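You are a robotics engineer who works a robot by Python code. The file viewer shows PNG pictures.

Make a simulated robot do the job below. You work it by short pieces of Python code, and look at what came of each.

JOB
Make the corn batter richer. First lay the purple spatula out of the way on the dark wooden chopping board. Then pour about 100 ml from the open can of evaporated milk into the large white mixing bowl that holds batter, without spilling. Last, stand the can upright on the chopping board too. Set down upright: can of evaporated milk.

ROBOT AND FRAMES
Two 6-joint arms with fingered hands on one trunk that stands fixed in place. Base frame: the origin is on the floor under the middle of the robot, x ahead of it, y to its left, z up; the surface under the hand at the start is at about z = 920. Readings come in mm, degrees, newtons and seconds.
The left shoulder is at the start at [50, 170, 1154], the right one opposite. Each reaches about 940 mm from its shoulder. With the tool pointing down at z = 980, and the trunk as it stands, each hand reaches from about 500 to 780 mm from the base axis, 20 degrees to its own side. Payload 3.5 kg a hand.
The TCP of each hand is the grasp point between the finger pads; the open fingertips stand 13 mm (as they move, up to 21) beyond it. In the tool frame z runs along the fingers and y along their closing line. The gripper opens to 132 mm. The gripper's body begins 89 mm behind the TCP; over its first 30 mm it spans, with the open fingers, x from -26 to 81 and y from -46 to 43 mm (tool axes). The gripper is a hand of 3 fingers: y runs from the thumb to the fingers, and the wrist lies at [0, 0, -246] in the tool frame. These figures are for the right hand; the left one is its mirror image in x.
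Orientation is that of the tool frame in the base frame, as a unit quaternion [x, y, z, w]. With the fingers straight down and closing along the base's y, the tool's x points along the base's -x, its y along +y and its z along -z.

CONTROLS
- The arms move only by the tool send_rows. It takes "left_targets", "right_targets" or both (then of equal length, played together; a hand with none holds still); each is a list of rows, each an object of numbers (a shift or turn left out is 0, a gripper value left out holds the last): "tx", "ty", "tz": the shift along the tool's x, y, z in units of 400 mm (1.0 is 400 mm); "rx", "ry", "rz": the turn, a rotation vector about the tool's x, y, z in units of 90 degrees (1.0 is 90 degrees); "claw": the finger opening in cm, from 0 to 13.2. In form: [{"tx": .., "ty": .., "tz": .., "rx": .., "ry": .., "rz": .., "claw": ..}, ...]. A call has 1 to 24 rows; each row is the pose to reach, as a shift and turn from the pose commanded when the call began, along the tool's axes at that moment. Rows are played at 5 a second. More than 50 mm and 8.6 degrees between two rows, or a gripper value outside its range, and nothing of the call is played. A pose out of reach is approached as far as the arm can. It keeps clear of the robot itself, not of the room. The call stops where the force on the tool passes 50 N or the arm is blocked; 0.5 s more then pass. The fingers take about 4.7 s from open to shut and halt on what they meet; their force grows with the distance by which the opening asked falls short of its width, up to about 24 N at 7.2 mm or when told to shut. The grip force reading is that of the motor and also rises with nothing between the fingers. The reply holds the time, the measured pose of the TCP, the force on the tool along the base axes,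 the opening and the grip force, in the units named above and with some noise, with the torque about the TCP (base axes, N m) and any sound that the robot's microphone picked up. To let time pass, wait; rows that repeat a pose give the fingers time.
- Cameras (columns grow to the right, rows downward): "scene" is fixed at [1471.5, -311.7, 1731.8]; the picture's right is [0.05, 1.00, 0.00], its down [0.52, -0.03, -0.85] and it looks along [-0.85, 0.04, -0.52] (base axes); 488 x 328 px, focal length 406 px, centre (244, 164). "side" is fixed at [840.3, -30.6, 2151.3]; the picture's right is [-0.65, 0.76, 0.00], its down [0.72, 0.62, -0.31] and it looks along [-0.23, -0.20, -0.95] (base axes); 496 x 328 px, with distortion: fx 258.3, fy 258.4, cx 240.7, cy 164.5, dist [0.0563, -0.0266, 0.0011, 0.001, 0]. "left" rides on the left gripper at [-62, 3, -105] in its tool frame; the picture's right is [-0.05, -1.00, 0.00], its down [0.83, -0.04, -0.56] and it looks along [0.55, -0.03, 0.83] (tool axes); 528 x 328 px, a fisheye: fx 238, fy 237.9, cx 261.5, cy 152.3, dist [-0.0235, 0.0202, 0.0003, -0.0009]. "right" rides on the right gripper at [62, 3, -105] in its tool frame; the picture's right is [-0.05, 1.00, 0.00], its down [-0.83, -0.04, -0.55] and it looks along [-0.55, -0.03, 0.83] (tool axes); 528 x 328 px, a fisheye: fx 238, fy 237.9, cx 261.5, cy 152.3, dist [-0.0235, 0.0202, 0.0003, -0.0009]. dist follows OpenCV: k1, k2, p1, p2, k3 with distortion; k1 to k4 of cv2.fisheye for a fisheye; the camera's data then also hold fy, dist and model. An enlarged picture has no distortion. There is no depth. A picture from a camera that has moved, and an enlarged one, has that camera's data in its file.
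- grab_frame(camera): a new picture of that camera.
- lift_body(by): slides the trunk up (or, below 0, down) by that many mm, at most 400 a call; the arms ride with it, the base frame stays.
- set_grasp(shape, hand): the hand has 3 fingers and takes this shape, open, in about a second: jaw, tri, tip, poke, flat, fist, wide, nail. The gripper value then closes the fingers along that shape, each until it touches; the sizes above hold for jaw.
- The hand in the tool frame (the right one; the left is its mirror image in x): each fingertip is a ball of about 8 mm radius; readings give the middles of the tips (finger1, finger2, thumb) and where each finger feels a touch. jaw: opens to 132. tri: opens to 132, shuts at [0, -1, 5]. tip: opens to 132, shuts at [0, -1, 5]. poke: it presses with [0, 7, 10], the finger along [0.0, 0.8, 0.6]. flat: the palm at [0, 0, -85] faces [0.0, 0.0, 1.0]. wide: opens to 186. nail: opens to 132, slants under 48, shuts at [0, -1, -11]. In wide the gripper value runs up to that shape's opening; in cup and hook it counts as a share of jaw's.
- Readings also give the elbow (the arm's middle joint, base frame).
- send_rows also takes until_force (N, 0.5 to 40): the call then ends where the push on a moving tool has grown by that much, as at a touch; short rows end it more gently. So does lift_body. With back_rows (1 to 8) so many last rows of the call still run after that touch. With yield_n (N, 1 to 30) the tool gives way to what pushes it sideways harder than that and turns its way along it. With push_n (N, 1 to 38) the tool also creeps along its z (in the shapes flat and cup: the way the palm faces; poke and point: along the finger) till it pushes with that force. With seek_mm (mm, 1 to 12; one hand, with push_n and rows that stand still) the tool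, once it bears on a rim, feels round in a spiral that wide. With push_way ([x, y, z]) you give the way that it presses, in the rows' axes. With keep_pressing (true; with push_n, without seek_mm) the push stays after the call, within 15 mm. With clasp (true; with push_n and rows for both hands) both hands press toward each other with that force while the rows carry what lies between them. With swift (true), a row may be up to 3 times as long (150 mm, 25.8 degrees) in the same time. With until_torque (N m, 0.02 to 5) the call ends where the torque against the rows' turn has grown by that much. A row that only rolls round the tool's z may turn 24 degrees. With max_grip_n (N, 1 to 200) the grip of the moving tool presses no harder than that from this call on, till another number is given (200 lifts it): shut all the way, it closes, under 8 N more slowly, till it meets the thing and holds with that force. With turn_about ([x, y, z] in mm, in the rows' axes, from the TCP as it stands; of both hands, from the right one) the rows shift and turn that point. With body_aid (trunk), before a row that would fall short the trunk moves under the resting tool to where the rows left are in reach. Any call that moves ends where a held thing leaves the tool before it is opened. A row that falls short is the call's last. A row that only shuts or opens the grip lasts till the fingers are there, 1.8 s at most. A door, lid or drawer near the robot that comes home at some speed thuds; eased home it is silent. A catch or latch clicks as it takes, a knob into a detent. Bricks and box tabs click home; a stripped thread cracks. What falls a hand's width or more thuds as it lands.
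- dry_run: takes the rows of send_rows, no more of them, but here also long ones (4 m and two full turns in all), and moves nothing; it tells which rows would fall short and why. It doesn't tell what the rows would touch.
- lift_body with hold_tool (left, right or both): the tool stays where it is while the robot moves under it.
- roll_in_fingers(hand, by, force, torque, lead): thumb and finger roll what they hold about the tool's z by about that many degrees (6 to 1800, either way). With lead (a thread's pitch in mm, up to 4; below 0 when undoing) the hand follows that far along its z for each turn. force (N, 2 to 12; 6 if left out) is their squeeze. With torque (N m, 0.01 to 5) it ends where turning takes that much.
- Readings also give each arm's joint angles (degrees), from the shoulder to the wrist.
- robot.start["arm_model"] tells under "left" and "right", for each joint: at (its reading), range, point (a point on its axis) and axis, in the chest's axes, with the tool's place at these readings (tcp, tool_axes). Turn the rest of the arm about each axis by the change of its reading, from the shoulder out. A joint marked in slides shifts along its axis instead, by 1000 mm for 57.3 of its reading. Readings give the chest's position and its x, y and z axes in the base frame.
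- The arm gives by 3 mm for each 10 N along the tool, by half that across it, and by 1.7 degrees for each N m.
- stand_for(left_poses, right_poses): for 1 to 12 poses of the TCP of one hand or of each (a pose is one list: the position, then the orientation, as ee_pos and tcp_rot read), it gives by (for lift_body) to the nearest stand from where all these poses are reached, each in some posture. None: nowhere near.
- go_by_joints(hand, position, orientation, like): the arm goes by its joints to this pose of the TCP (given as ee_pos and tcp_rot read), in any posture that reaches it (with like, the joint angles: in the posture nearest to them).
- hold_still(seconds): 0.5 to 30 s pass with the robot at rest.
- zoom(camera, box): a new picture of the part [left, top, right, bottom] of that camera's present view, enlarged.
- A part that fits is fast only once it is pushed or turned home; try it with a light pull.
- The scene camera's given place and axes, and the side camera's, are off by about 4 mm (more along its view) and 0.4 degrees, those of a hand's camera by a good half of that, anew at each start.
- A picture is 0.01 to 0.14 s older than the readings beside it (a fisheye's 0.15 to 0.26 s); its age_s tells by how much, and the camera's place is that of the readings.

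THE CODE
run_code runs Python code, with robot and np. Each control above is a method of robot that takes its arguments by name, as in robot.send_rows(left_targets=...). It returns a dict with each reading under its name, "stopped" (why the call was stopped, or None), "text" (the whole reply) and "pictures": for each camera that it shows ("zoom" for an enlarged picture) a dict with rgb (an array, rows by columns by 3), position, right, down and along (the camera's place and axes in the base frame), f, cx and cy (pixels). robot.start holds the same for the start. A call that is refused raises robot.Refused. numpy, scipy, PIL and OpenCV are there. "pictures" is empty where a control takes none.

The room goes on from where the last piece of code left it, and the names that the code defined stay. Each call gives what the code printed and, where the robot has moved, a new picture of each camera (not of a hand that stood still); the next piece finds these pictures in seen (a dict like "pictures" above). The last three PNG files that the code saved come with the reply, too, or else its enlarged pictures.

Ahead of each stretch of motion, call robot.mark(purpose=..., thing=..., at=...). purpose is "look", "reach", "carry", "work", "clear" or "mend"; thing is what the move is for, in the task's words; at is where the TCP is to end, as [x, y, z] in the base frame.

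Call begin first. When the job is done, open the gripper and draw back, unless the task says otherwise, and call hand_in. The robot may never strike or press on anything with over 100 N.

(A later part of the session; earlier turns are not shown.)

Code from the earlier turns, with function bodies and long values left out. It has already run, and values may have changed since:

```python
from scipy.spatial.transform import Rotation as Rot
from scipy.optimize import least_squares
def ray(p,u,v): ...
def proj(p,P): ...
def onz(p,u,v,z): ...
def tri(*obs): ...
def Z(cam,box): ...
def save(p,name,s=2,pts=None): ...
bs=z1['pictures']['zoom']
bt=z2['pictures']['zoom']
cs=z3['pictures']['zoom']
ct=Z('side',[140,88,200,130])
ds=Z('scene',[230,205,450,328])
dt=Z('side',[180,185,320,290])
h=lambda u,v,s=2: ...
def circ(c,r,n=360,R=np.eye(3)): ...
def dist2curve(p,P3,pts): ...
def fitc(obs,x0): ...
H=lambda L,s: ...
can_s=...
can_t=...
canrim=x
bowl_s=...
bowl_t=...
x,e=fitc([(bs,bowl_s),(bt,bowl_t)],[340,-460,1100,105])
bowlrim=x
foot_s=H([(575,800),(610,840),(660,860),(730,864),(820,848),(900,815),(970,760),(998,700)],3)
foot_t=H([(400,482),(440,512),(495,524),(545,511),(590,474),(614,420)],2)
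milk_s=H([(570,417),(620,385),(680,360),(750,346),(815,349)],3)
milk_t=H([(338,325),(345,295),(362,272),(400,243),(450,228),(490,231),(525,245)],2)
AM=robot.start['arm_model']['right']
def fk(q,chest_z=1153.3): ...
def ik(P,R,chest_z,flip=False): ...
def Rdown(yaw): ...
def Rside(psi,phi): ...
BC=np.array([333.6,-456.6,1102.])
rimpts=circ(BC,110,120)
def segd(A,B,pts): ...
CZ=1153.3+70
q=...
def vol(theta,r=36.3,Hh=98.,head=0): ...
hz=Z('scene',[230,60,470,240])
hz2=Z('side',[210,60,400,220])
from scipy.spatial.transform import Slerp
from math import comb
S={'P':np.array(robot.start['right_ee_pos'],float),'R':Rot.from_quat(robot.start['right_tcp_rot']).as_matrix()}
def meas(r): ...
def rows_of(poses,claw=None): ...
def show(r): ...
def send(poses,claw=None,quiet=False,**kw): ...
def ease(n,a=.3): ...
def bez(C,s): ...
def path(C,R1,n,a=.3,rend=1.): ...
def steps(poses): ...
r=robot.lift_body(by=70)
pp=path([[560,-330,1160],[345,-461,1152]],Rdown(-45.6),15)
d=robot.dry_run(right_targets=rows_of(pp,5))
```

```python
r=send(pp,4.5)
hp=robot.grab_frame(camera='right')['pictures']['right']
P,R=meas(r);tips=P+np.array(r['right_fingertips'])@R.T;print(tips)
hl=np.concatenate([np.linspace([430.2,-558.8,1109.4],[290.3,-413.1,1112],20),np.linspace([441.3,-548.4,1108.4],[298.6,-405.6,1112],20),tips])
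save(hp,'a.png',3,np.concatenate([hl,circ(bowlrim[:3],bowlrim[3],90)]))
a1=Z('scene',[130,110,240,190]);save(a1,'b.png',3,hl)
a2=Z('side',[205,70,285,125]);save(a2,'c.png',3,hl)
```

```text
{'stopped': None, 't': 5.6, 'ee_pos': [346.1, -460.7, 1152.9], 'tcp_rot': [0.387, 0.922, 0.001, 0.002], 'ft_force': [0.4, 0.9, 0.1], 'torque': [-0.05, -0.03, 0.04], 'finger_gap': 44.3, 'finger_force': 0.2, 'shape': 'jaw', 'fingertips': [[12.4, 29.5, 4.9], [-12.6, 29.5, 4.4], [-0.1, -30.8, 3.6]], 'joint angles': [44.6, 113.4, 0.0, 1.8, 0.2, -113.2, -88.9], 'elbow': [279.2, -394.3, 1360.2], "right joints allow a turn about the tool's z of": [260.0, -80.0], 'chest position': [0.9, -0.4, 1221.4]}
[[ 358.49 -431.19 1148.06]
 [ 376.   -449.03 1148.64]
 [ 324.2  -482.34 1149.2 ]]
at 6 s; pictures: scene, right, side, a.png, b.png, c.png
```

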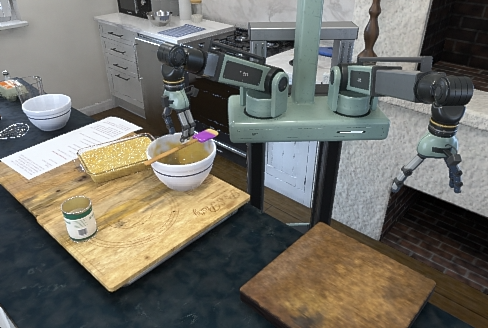

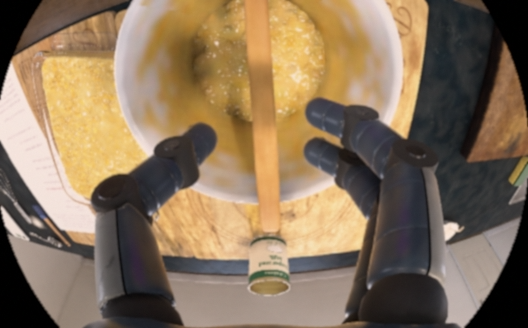

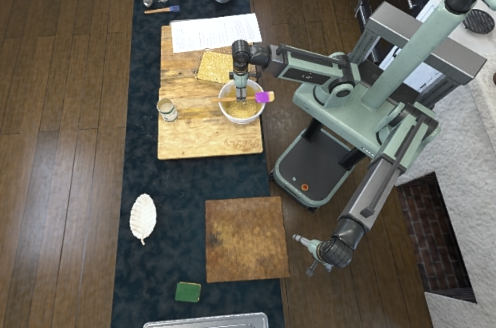

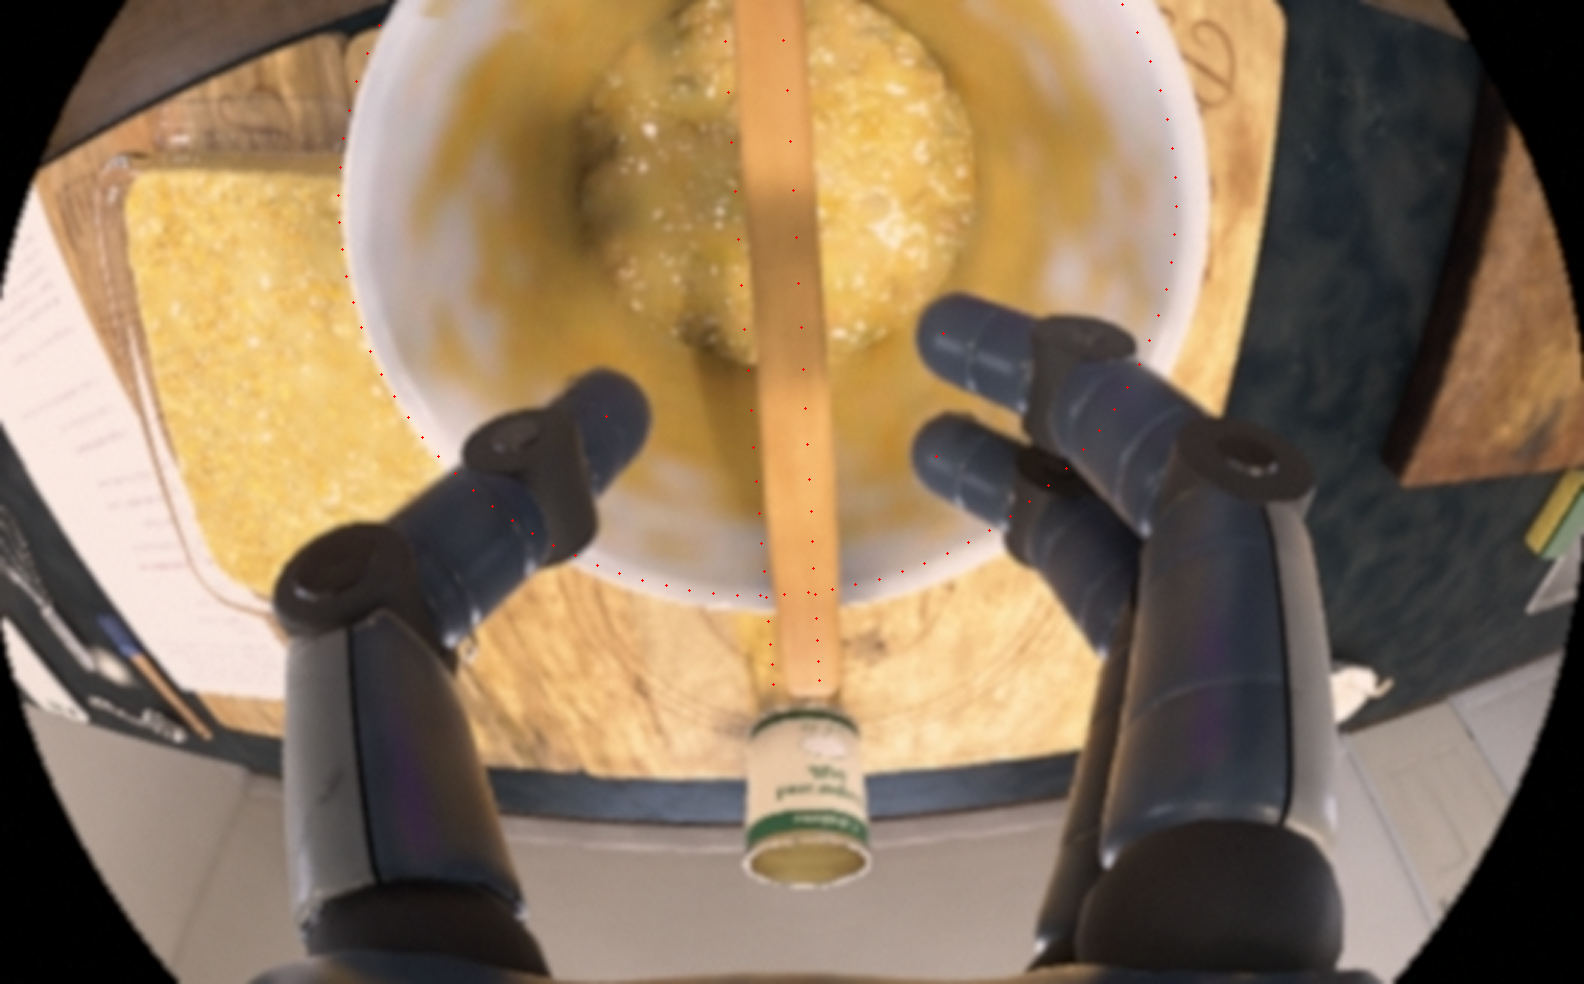

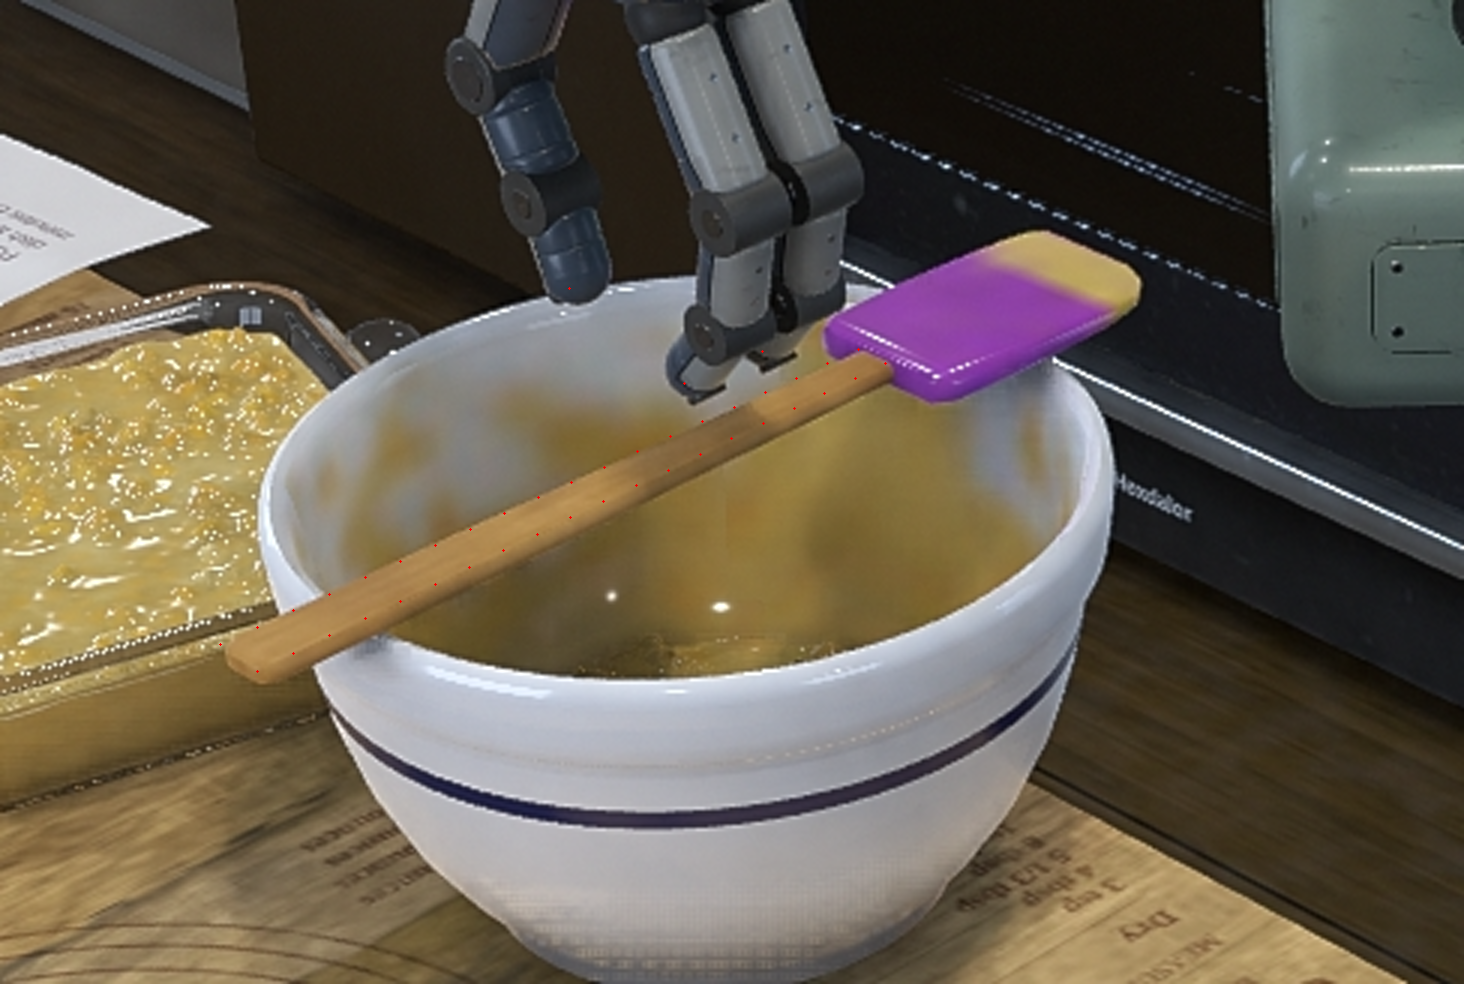

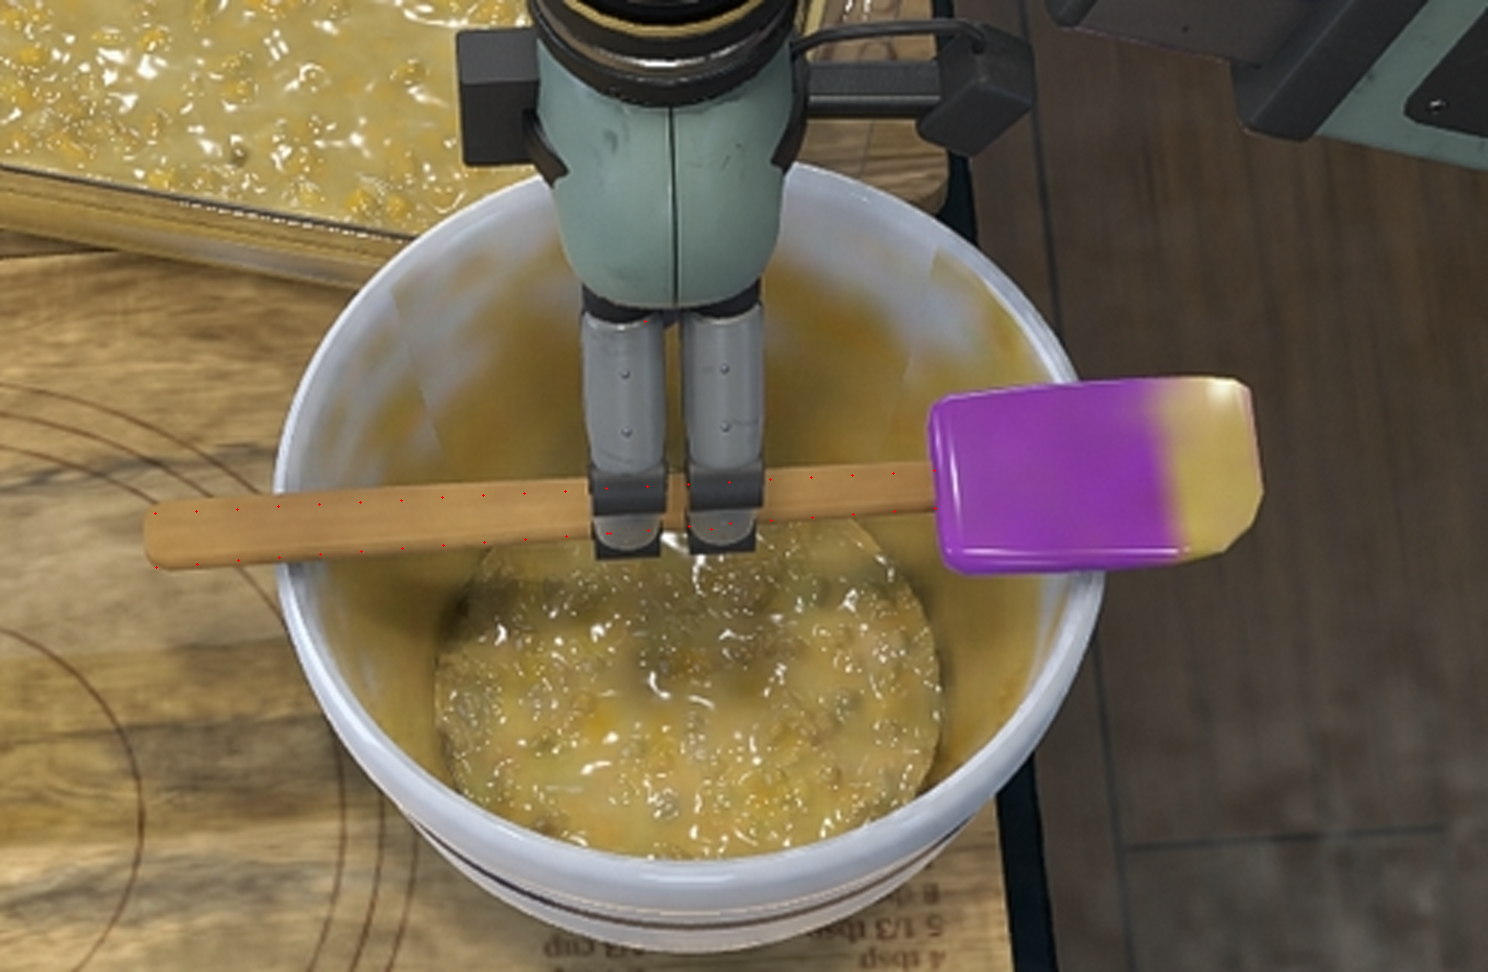

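```python
b1=Z('scene',[165,120,205,150]);save(b1,'a.png',2,tips)
b2=Z('right',[170,80,370,200]);save(b2,'b.png',2,hl)
b3=Z('right',[215,195,325,305]);save(b3,'c.png',2,np.concatenate([hl,circ(canrim[:3],37,40),circ([*canrim[:2],978.5],37,40),[[556.8,-618.2,978.9]]]))
print(proj(b1,tips)*2+.5,proj(b2,tips)*2+.5)
```

```text
[[539.5  403.24]
 [401.24 461.49]
 [197.57 292.89]] [[734.27 393.36]
 [719.06 594.01]
 [185.06 528.24]]
at 6 s; pictures: a.png, b.png, c.png
```

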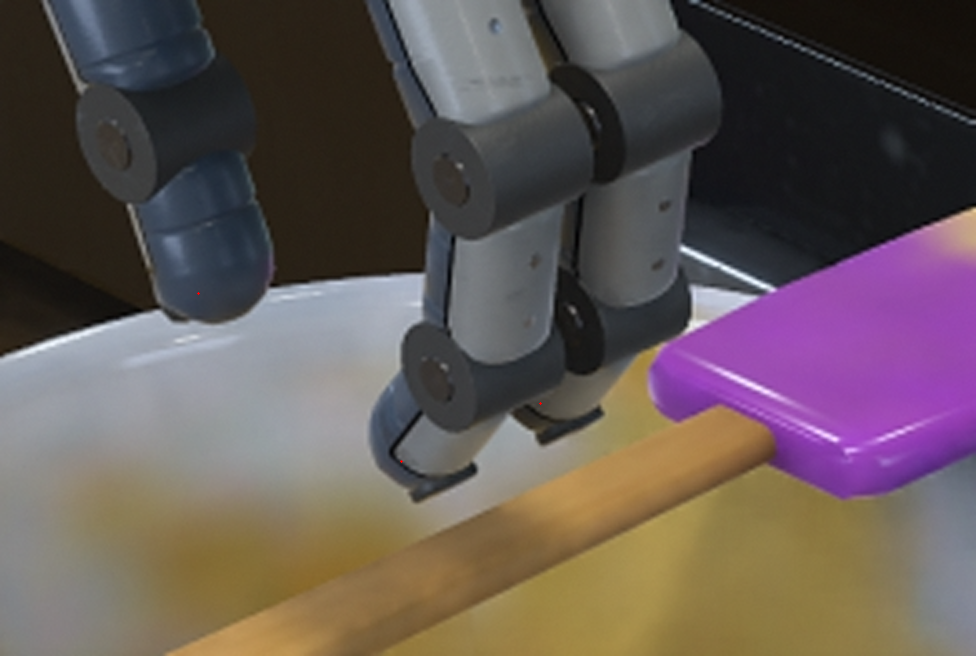

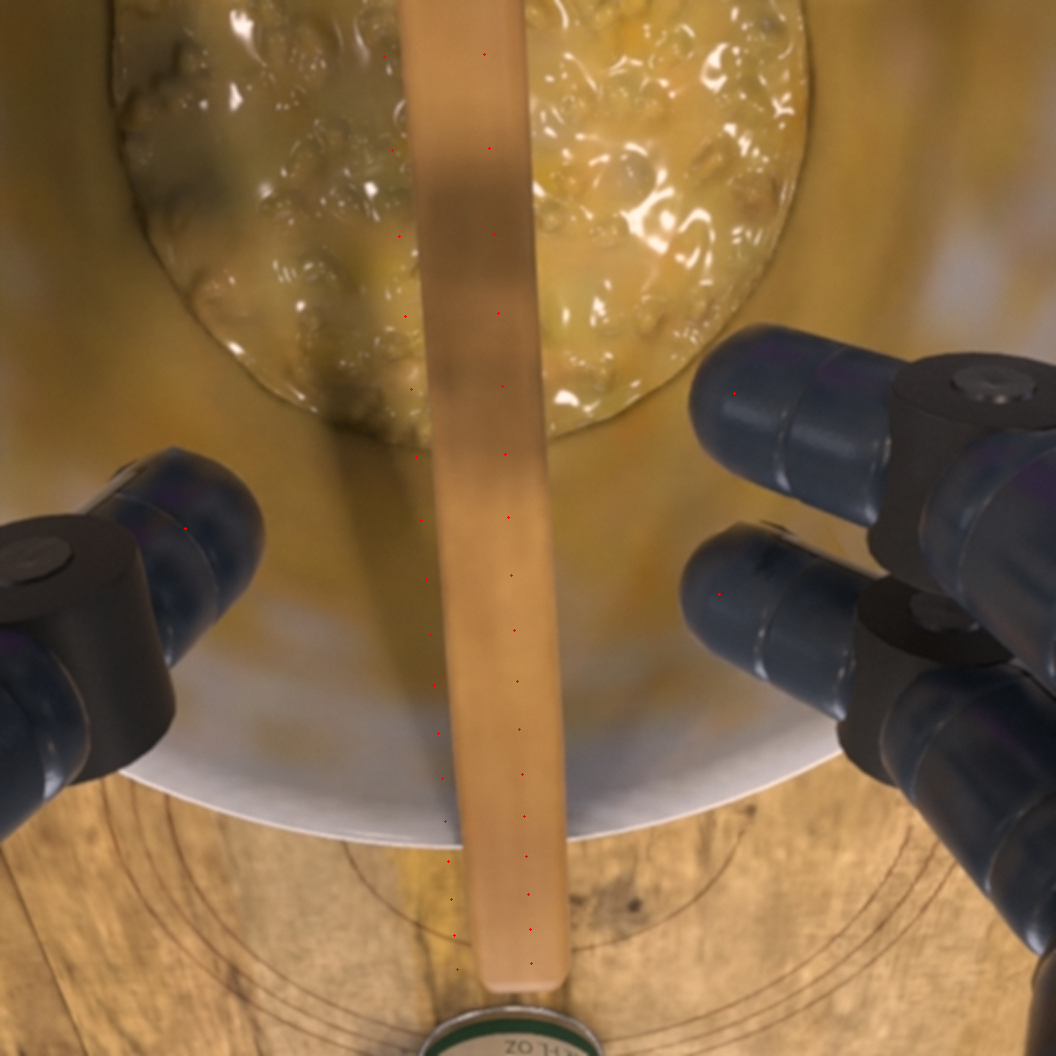

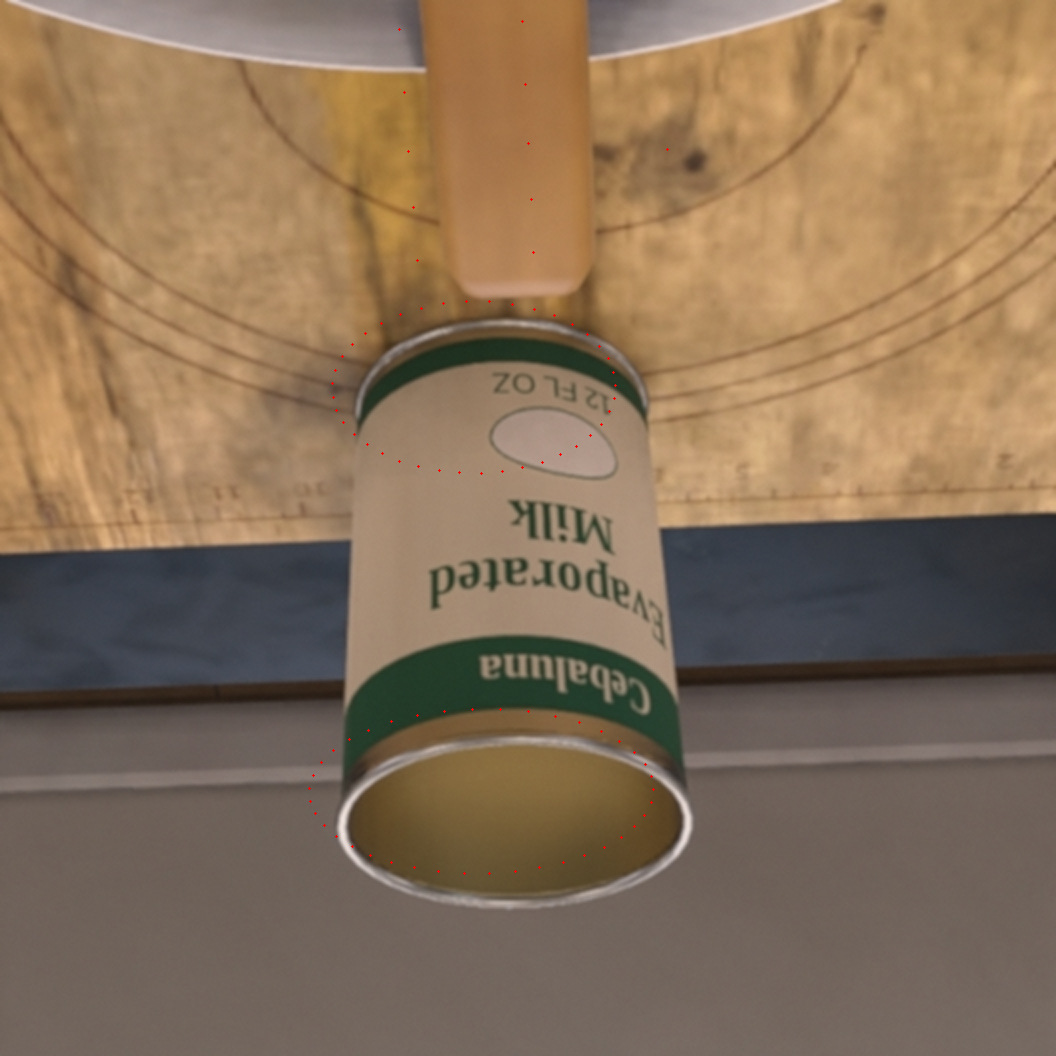

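```python
def adj(p,x):
    q=dict(p);Rm=Rot.from_rotvec(np.radians(x[3:6])).as_matrix()
    q['position']=np.array(p['position'])+x[:3]
    for k in('right','down','along'): q[k]=Rm@np.array(p[k])
    return q
def ang(p,X,uv): return (proj(p,X)[0]-np.array(uv))/p['f']*np.linalg.norm(np.array(X)-p['position'])
can_h=H([(342,826),(688,820),(515,741),(515,904),(400,765),(630,762),(400,884),(630,882)],2)
Pm,Rm_=meas(r)
def res(x):
    a,b,c=x[0:6],x[6:12],x[12:18];E,K,C,N,A_,B_,C_=x[18:39].reshape(7,3);rr=x[39]
    o=[a[:3]/4,a[3:]/.3,b[:3]/4,b[3:]/.3,c[:3]/2,c[3:]/.35]
    o+=[ang(adj(b1,a),tips[2],h(214,265))/.8,ang(adj(b1,a),tips[1],h(422,432))/1]
    o+=[ang(adj(b2,c),tips[i],h(*uv))/1 for i,uv in((2,(188,526)),(0,(765,398)),(1,(748,590)))]
    o+=[ang(adj(a2,b),tips[0],h(722,519,3))/1.2,ang(adj(a2,b),tips[1],h(627,525,3))/1.2]
    o+=[ang(adj(b3,c),E,h(522,290))/1,ang(adj(bs,a),E,h(272,561,3))/1,ang(adj(bt,b),E,h(277,487,3))/1]
    o+=[ang(adj(b3,c),K,h(695,161))/.7,ang(adj(cs,a),K,h(1363,608,3))/.7,ang(adj(ct,b),K,h(779,540))/.7]
    o+=[ang(adj(bs,a),N,h(870,279,3)),ang(adj(bt,b),N,h(891,448,3))]
    for p,xx,pts in((b3,c,can_h),(cs,a,can_s),(ct,b,can_t)):
        o.append(dist2curve(adj(p,xx),circ(C,rr,720),pts)/p['f']*np.linalg.norm(C-p['position'])/.8)
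    for X,u,v in((A_,(40,484),(216,97)),(B_,(402,183),(689,68)),(C_,(917,453),(741,569))):
        o+=[ang(adj(ds,a),X,h(*u))/1.5,ang(adj(dt,b),X,h(*v))/1.5]
    return np.concatenate(o)
x0=np.r_[np.zeros(18),436,-554,1109,557,-618,979,canrim[:3],294,-409,1112,788,-292,957,541,-40,957,790,198,957,37]
sol=least_squares(lambda d:res(x0+d-1),np.ones(40),diff_step=1e-3);x=x0+sol.x-1
print(np.sqrt(np.mean(sol.fun**2)));print(x[:18].reshape(3,6));print(x[18:39].reshape(7,3),x[39])
CA={'scene':x[0:6],'side':x[6:12]}
print('bowl',fitc([(adj(bs,CA['scene']),bowl_s),(adj(bt,CA['side']),bowl_t)],[340,-460,1100,105]))
for uv in((400,5),(525,5),(432,450),(547,450),(460,830),(567,830)): print(uv,Rdown(-45.6).T@(onz(adj(b2,x[12:18]),*h(*uv),1106)-Pm))
```

```text
0.5102570462998317
[[-0.22 -1.17  1.5  -0.18 -0.24 -0.  ]
 [ 1.17 -0.23 -0.72  0.09 -0.07  0.22]
 [ 0.34 -2.59 -2.81 -0.02  0.31 -0.13]]
[[ 440.93 -554.91 1108.89]
 [ 561.13 -619.28  977.12]
 [ 590.91 -717.05 1077.23]
 [ 297.42 -411.41 1109.24]
 [ 790.14 -293.78  954.68]
 [ 542.38  -41.28  951.06]
 [ 790.91  198.67  951.52]] 36.80829866385157
bowl (array([ 337.63, -458.21, 1098.46,  106.58]), np.float64(0.7475344220255795))
(400, 5) [44.62 -6.97 46.9 ]
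(525, 5) [43.85  7.73 46.9 ]
(432, 450) [-13.45  -7.54  46.9 ]
(547, 450) [-14.33   9.26  46.9 ]
(460, 830) [-91.03  -8.17  46.9 ]
(567, 830) [-92.07  11.51  46.9 ]
at 6 s; pictures: none, as the robot has not moved
```

```python
robot.mark(purpose='reach',thing='purple spatula',at=[346.6,-459.8,1107.5])
pp=path([[346.6,-459.8,1107.5]],Rdown(-45.6),6,a=.5)
r=send(pp+[pp[-1]],[4.5,4.5,4.0,3.5,3.2,3.2,0],max_grip_n=16)
print(r['text'])
a1=Z('scene',[155,125,225,175]);save(a1,'a.png',2)
a3=Z('right',[170,80,370,200]);save(a3,'b.png',2)
```

```text
{'stopped': None, 't': 8.5, 'ee_pos': [345.2, -458.1, 1107.7], 'tcp_rot': [0.387, 0.922, 0.001, 0.002], 'ft_force': [0.9, -0.3, -0.8], 'torque': [0.0, 0.0, -0.01], 'finger_gap': 13.9, 'finger_force': 15.8, 'shape': 'jaw', 'fingertips': [[11.8, 13.8, 5.1], [-11.7, 13.9, 3.7], [-0.2, -12.4, 3.4]], 'touch': [[10.1, 8.8, 1.8], [-12.1, 7.8, 1.5], [-0.2, -7.1, 1.9]], 'joint angles': [44.3, 107.9, 0.0, 0.7, 0.2, -107.7, -88.7], 'elbow': [276.8, -388.6, 1324.8], "right joints allow a turn about the tool's z of": [260.0, -80.0], 'chest position': [0.9, -0.4, 1221.4]}
t: 8.5
left_ee_pos: [682.7, 170.5, 1168.8]
left_tcp_rot: [0.0, 1.0, 0.0, 0.0]
left_ft_force: [-0.1, 0.0, -0.3]
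left_torque: [-0.01, -0.03, 0.0]
left_finger_gap: 132.0
left_finger_force: 0.0
left_shape: jaw
left_fingertips: [[-12.1, 74.4, 5.3], [12.2, 74.3, 4.9], [0.0, -74.5, 3.9]]
left_joint angles: [0.0, 107.0, 0.0, 13.8, 0.0, -107.0, 90.0]
left_elbow: [586.2, 168.6, 1385.5]
right_ee_pos: [345.2, -458.1, 1107.7]
right_tcp_rot: [0.387, 0.922, 0.001, 0.002]
right_ft_force: [0.9, -0.3, -0.8]
right_torque: [0.0, 0.0, -0.01]
right_finger_gap: 13.9
right_finger_force: 15.8
right_shape: jaw
right_fingertips: [[11.8, 13.8, 5.1], [-11.7, 13.9, 3.7], [-0.2, -12.4, 3.4]]
right_touch: [[10.1, 8.8, 1.8], [-12.1, 7.8, 1.5], [-0.2, -7.1, 1.9]]
right_joint angles: [44.3, 107.9, 0.0, 0.7, 0.2, -107.7, -88.7]
right_elbow: [276.8, -388.6, 1324.8]
right joints allow a turn about the tool's z of: [260.0, -80.0]
trunk travel left (down, up): [-709.0, 1.0]
chest position: [0.9, -0.4, 1221.4]
chest axes: [[1.0, 0.0, -0.0001], [0.0, 1.0, 0.0003], [0.0001, -0.0003, 1.0]]
at 9 s; pictures: scene, right, side, a.png, b.png
```

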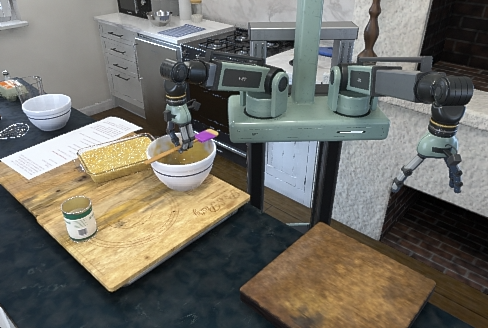

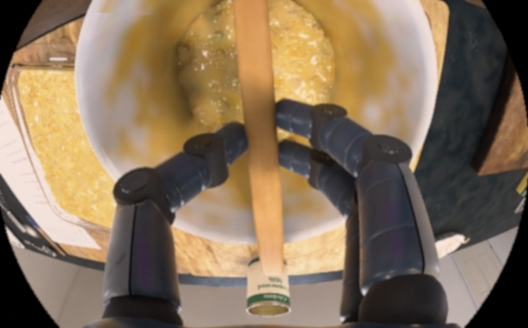

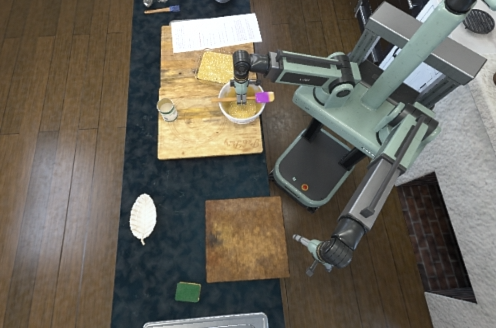

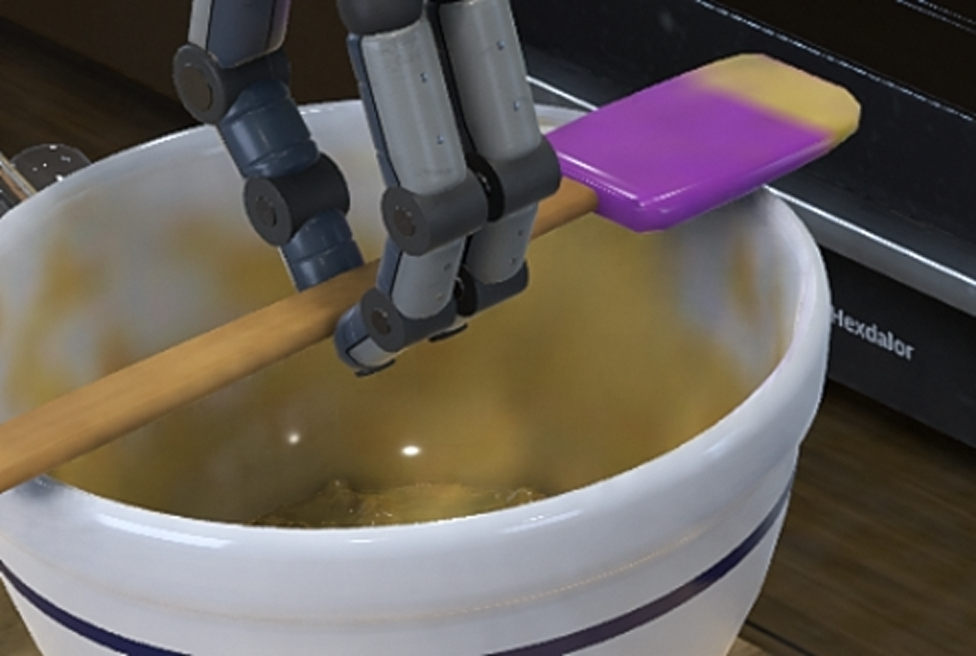

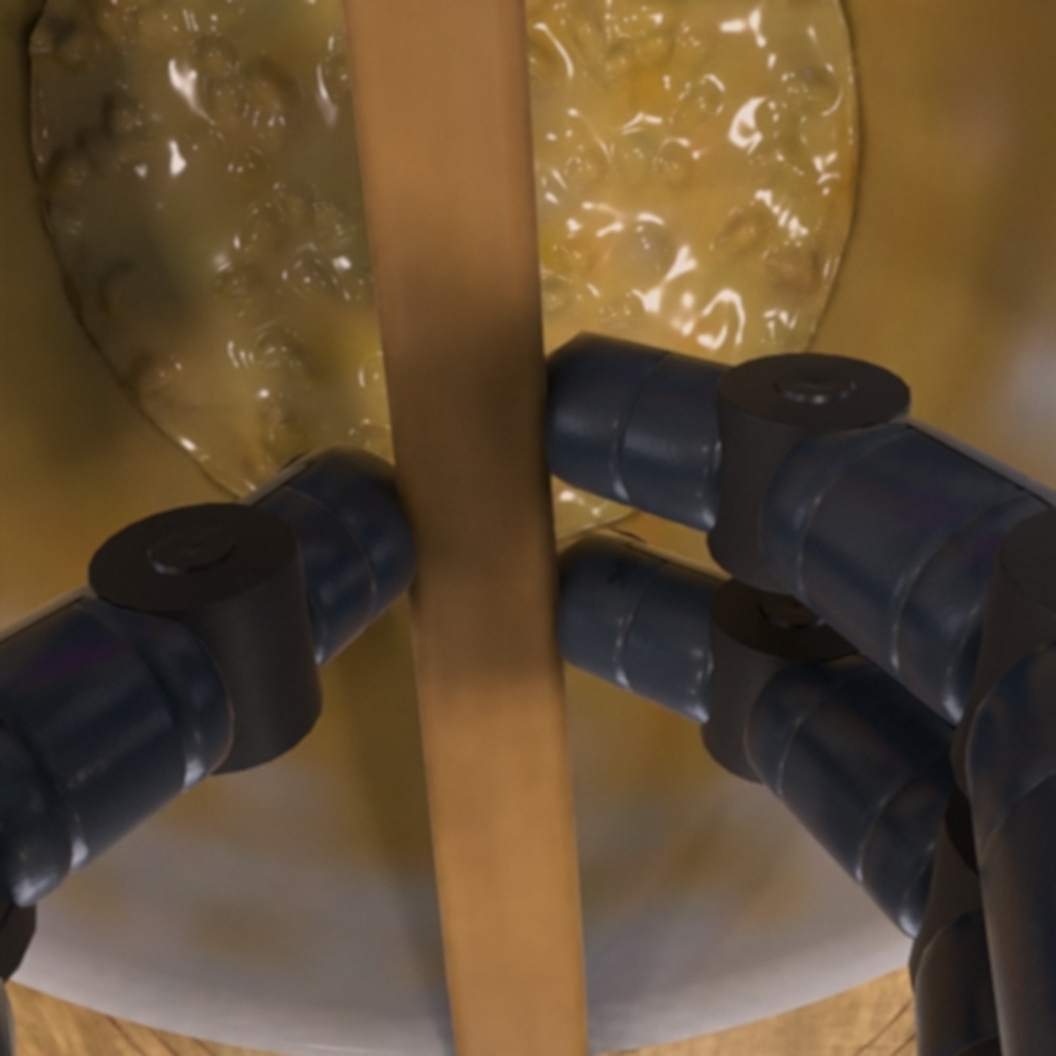

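```python
robot.mark(purpose='carry',thing='purple spatula',at=[722,-112,966])
before=robot.grab_frame(camera='right')['pictures']['right']
pp=path([[347,-459.5,1130],[351,-457,1143]],Rdown(-45.6),5,a=.5)
r=send(pp)
a1=Z('scene',[130,105,240,185]);save(a1,'a.png',2)
pp=path([[420,-395,1175],[660,-170,1160],[722,-112,1080],[722,-112,982]],Rdown(-45.6),18)
print(steps(pp));print(np.array([p for p,_ in pp]))
print(robot.dry_run(right_targets=rows_of(pp))['text'])
```

```text
{'stopped': None, 't': 10.0, 'ee_pos': [351.5, -455.3, 1143.3], 'tcp_rot': [0.388, 0.922, 0.001, 0.003], 'ft_force': [-0.7, -0.4, 0.0], 'torque': [-0.03, 0.0, 0.01], 'finger_gap': 13.8, 'finger_force': 15.8, 'shape': 'jaw', 'fingertips': [[11.8, 13.8, 5.1], [-11.7, 13.9, 3.7], [-0.2, -12.4, 3.4]], 'touch': [[11.4, 8.3, 3.1], [-11.9, 7.7, 1.7], [1.0, -7.1, 1.5]], 'joint angles': [43.6, 112.2, 0.0, 1.5, 0.2, -111.9, -88.0], 'elbow': [281.2, -390.4, 1351.1], "right joints allow a turn about the tool's z of": [260.0, -80.0], 'chest position': [0.9, -0.4, 1221.4]}
(np.float64(46.5), np.float64(0.0))
[[ 351.93 -456.16 1143.42]
 [ 358.06 -450.63 1145.86]
 [ 373.02 -436.99 1150.14]
 [ 397.59 -414.41 1154.31]
 [ 429.23 -385.17 1156.66]
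 [ 463.24 -353.61 1156.54]
 [ 497.23 -321.99 1154.1 ]
 [ 531.07 -290.47 1149.42]
 [ 564.65 -259.13 1142.31]
 [ 597.83 -228.15 1132.36]
 [ 630.31 -197.79 1118.82]
 [ 661.45 -168.67 1100.38]
 [ 689.7  -142.24 1074.93]
 [ 710.26 -122.99 1042.65]
 [ 719.53 -114.32 1011.88]
 [ 721.76 -112.22  991.67]
 [ 722.   -112.    983.26]
 [ 722.   -112.    982.  ]]
every row is in reach
right fingertips at the last pose, as now bent (base frame): [[723.0, -94.0, 979.0], [740.0, -110.0, 980.0], [713.0, -120.0, 981.0]]
at 10 s; pictures: scene, right, side, a.png
```

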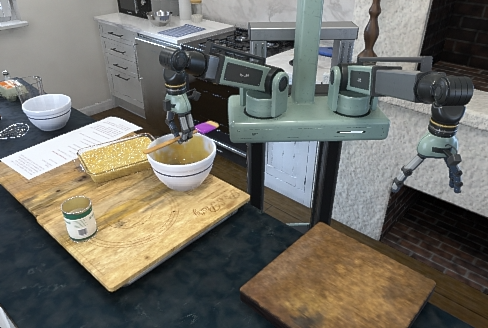

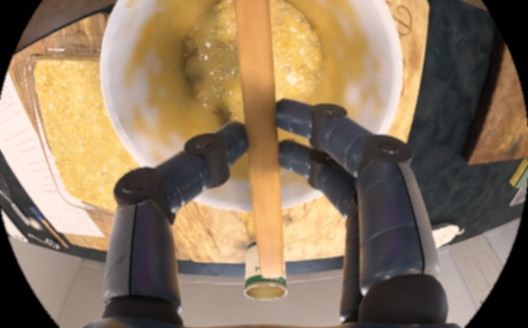

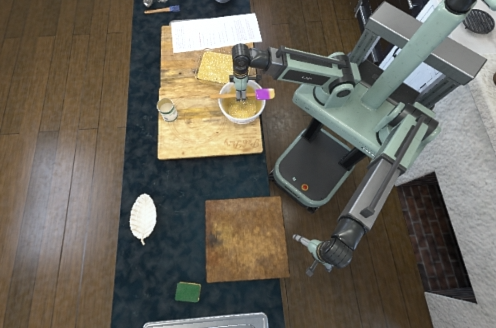

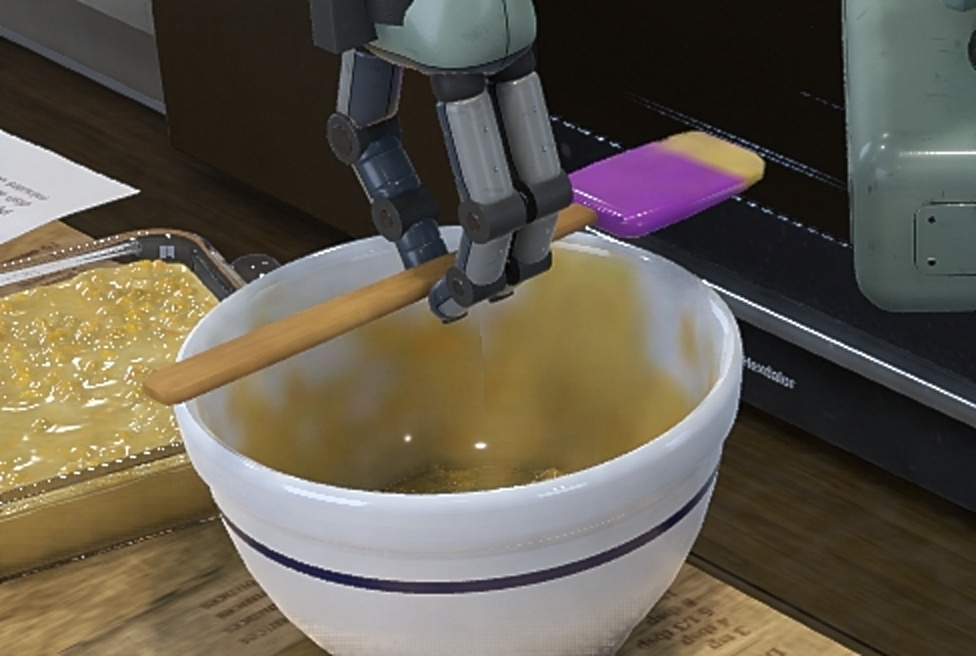

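```python
r=send(pp)
if not r['stopped']:
    r=send([(np.array([722,-112,z]),Rdown(-45.6)) for z in (978,974,971,968.5,966,964,962,960)],until_force=3)
a1=Z('scene',[260,215,380,300]);save(a1,'a.png',3)
a2=Z('side',[190,185,300,260]);save(a2,'b.png',2)
```

```text
{'stopped': None, 't': 14.3, 'ee_pos': [723.0, -113.5, 984.9], 'tcp_rot': [0.387, 0.922, 0.001, 0.002], 'ft_force': [-0.3, -0.4, 0.1], 'torque': [-0.02, -0.01, -0.01], 'finger_gap': 12.4, 'finger_force': 16.1, 'shape': 'jaw', 'fingertips': [[11.8, 13.8, 5.1], [-12.2, 13.1, 3.6], [-0.4, -14.0, 4.1]], 'touch': [[11.1, 7.6, 2.3], [-11.9, 7.4, 1.7], [0.5, -7.7, 2.8]], 'joint angles': [-4.9, 90.8, 0.0, 14.5, -0.1, -90.5, -39.6], 'elbow': [621.3, -120.9, 1231.6], "right joints allow a turn about the tool's z of": [210.0, -130.0], 'chest position': [1.4, 0.1, 1221.4]}
{'stopped': "stopped in row 7 (right hand): the force on the tool changed by as much as was asked; the commanded pose now lies on the row's line, as far along as the tool got", 't': 16.2, 'ee_pos': [723.1, -111.5, 969.6], 'tcp_rot': [0.387, 0.922, 0.001, 0.003], 'ft_force': [0.6, -0.8, 0.7], 'torque': [-0.01, -0.01, -0.02], 'finger_gap': 12.4, 'finger_force': 16.1, 'shape': 'jaw', 'fingertips': [[11.8, 13.8, 5.1], [-12.2, 13.1, 3.6], [-0.4, -14.0, 4.1]], 'touch': [[10.9, 8.8, 3.4], [-11.8, 7.5, 1.4], [0.1, -8.2, 3.6]], 'joint angles': [-5.0, 89.5, 0.0, 14.5, -0.1, -89.2, -39.5], 'elbow': [620.8, -123.3, 1216.6], "right joints allow a turn about the tool's z of": [210.0, -130.0], 'chest position': [1.3, 0.1, 1221.4]}
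at 16 s; pictures: scene, right, side, a.png, b.png
```

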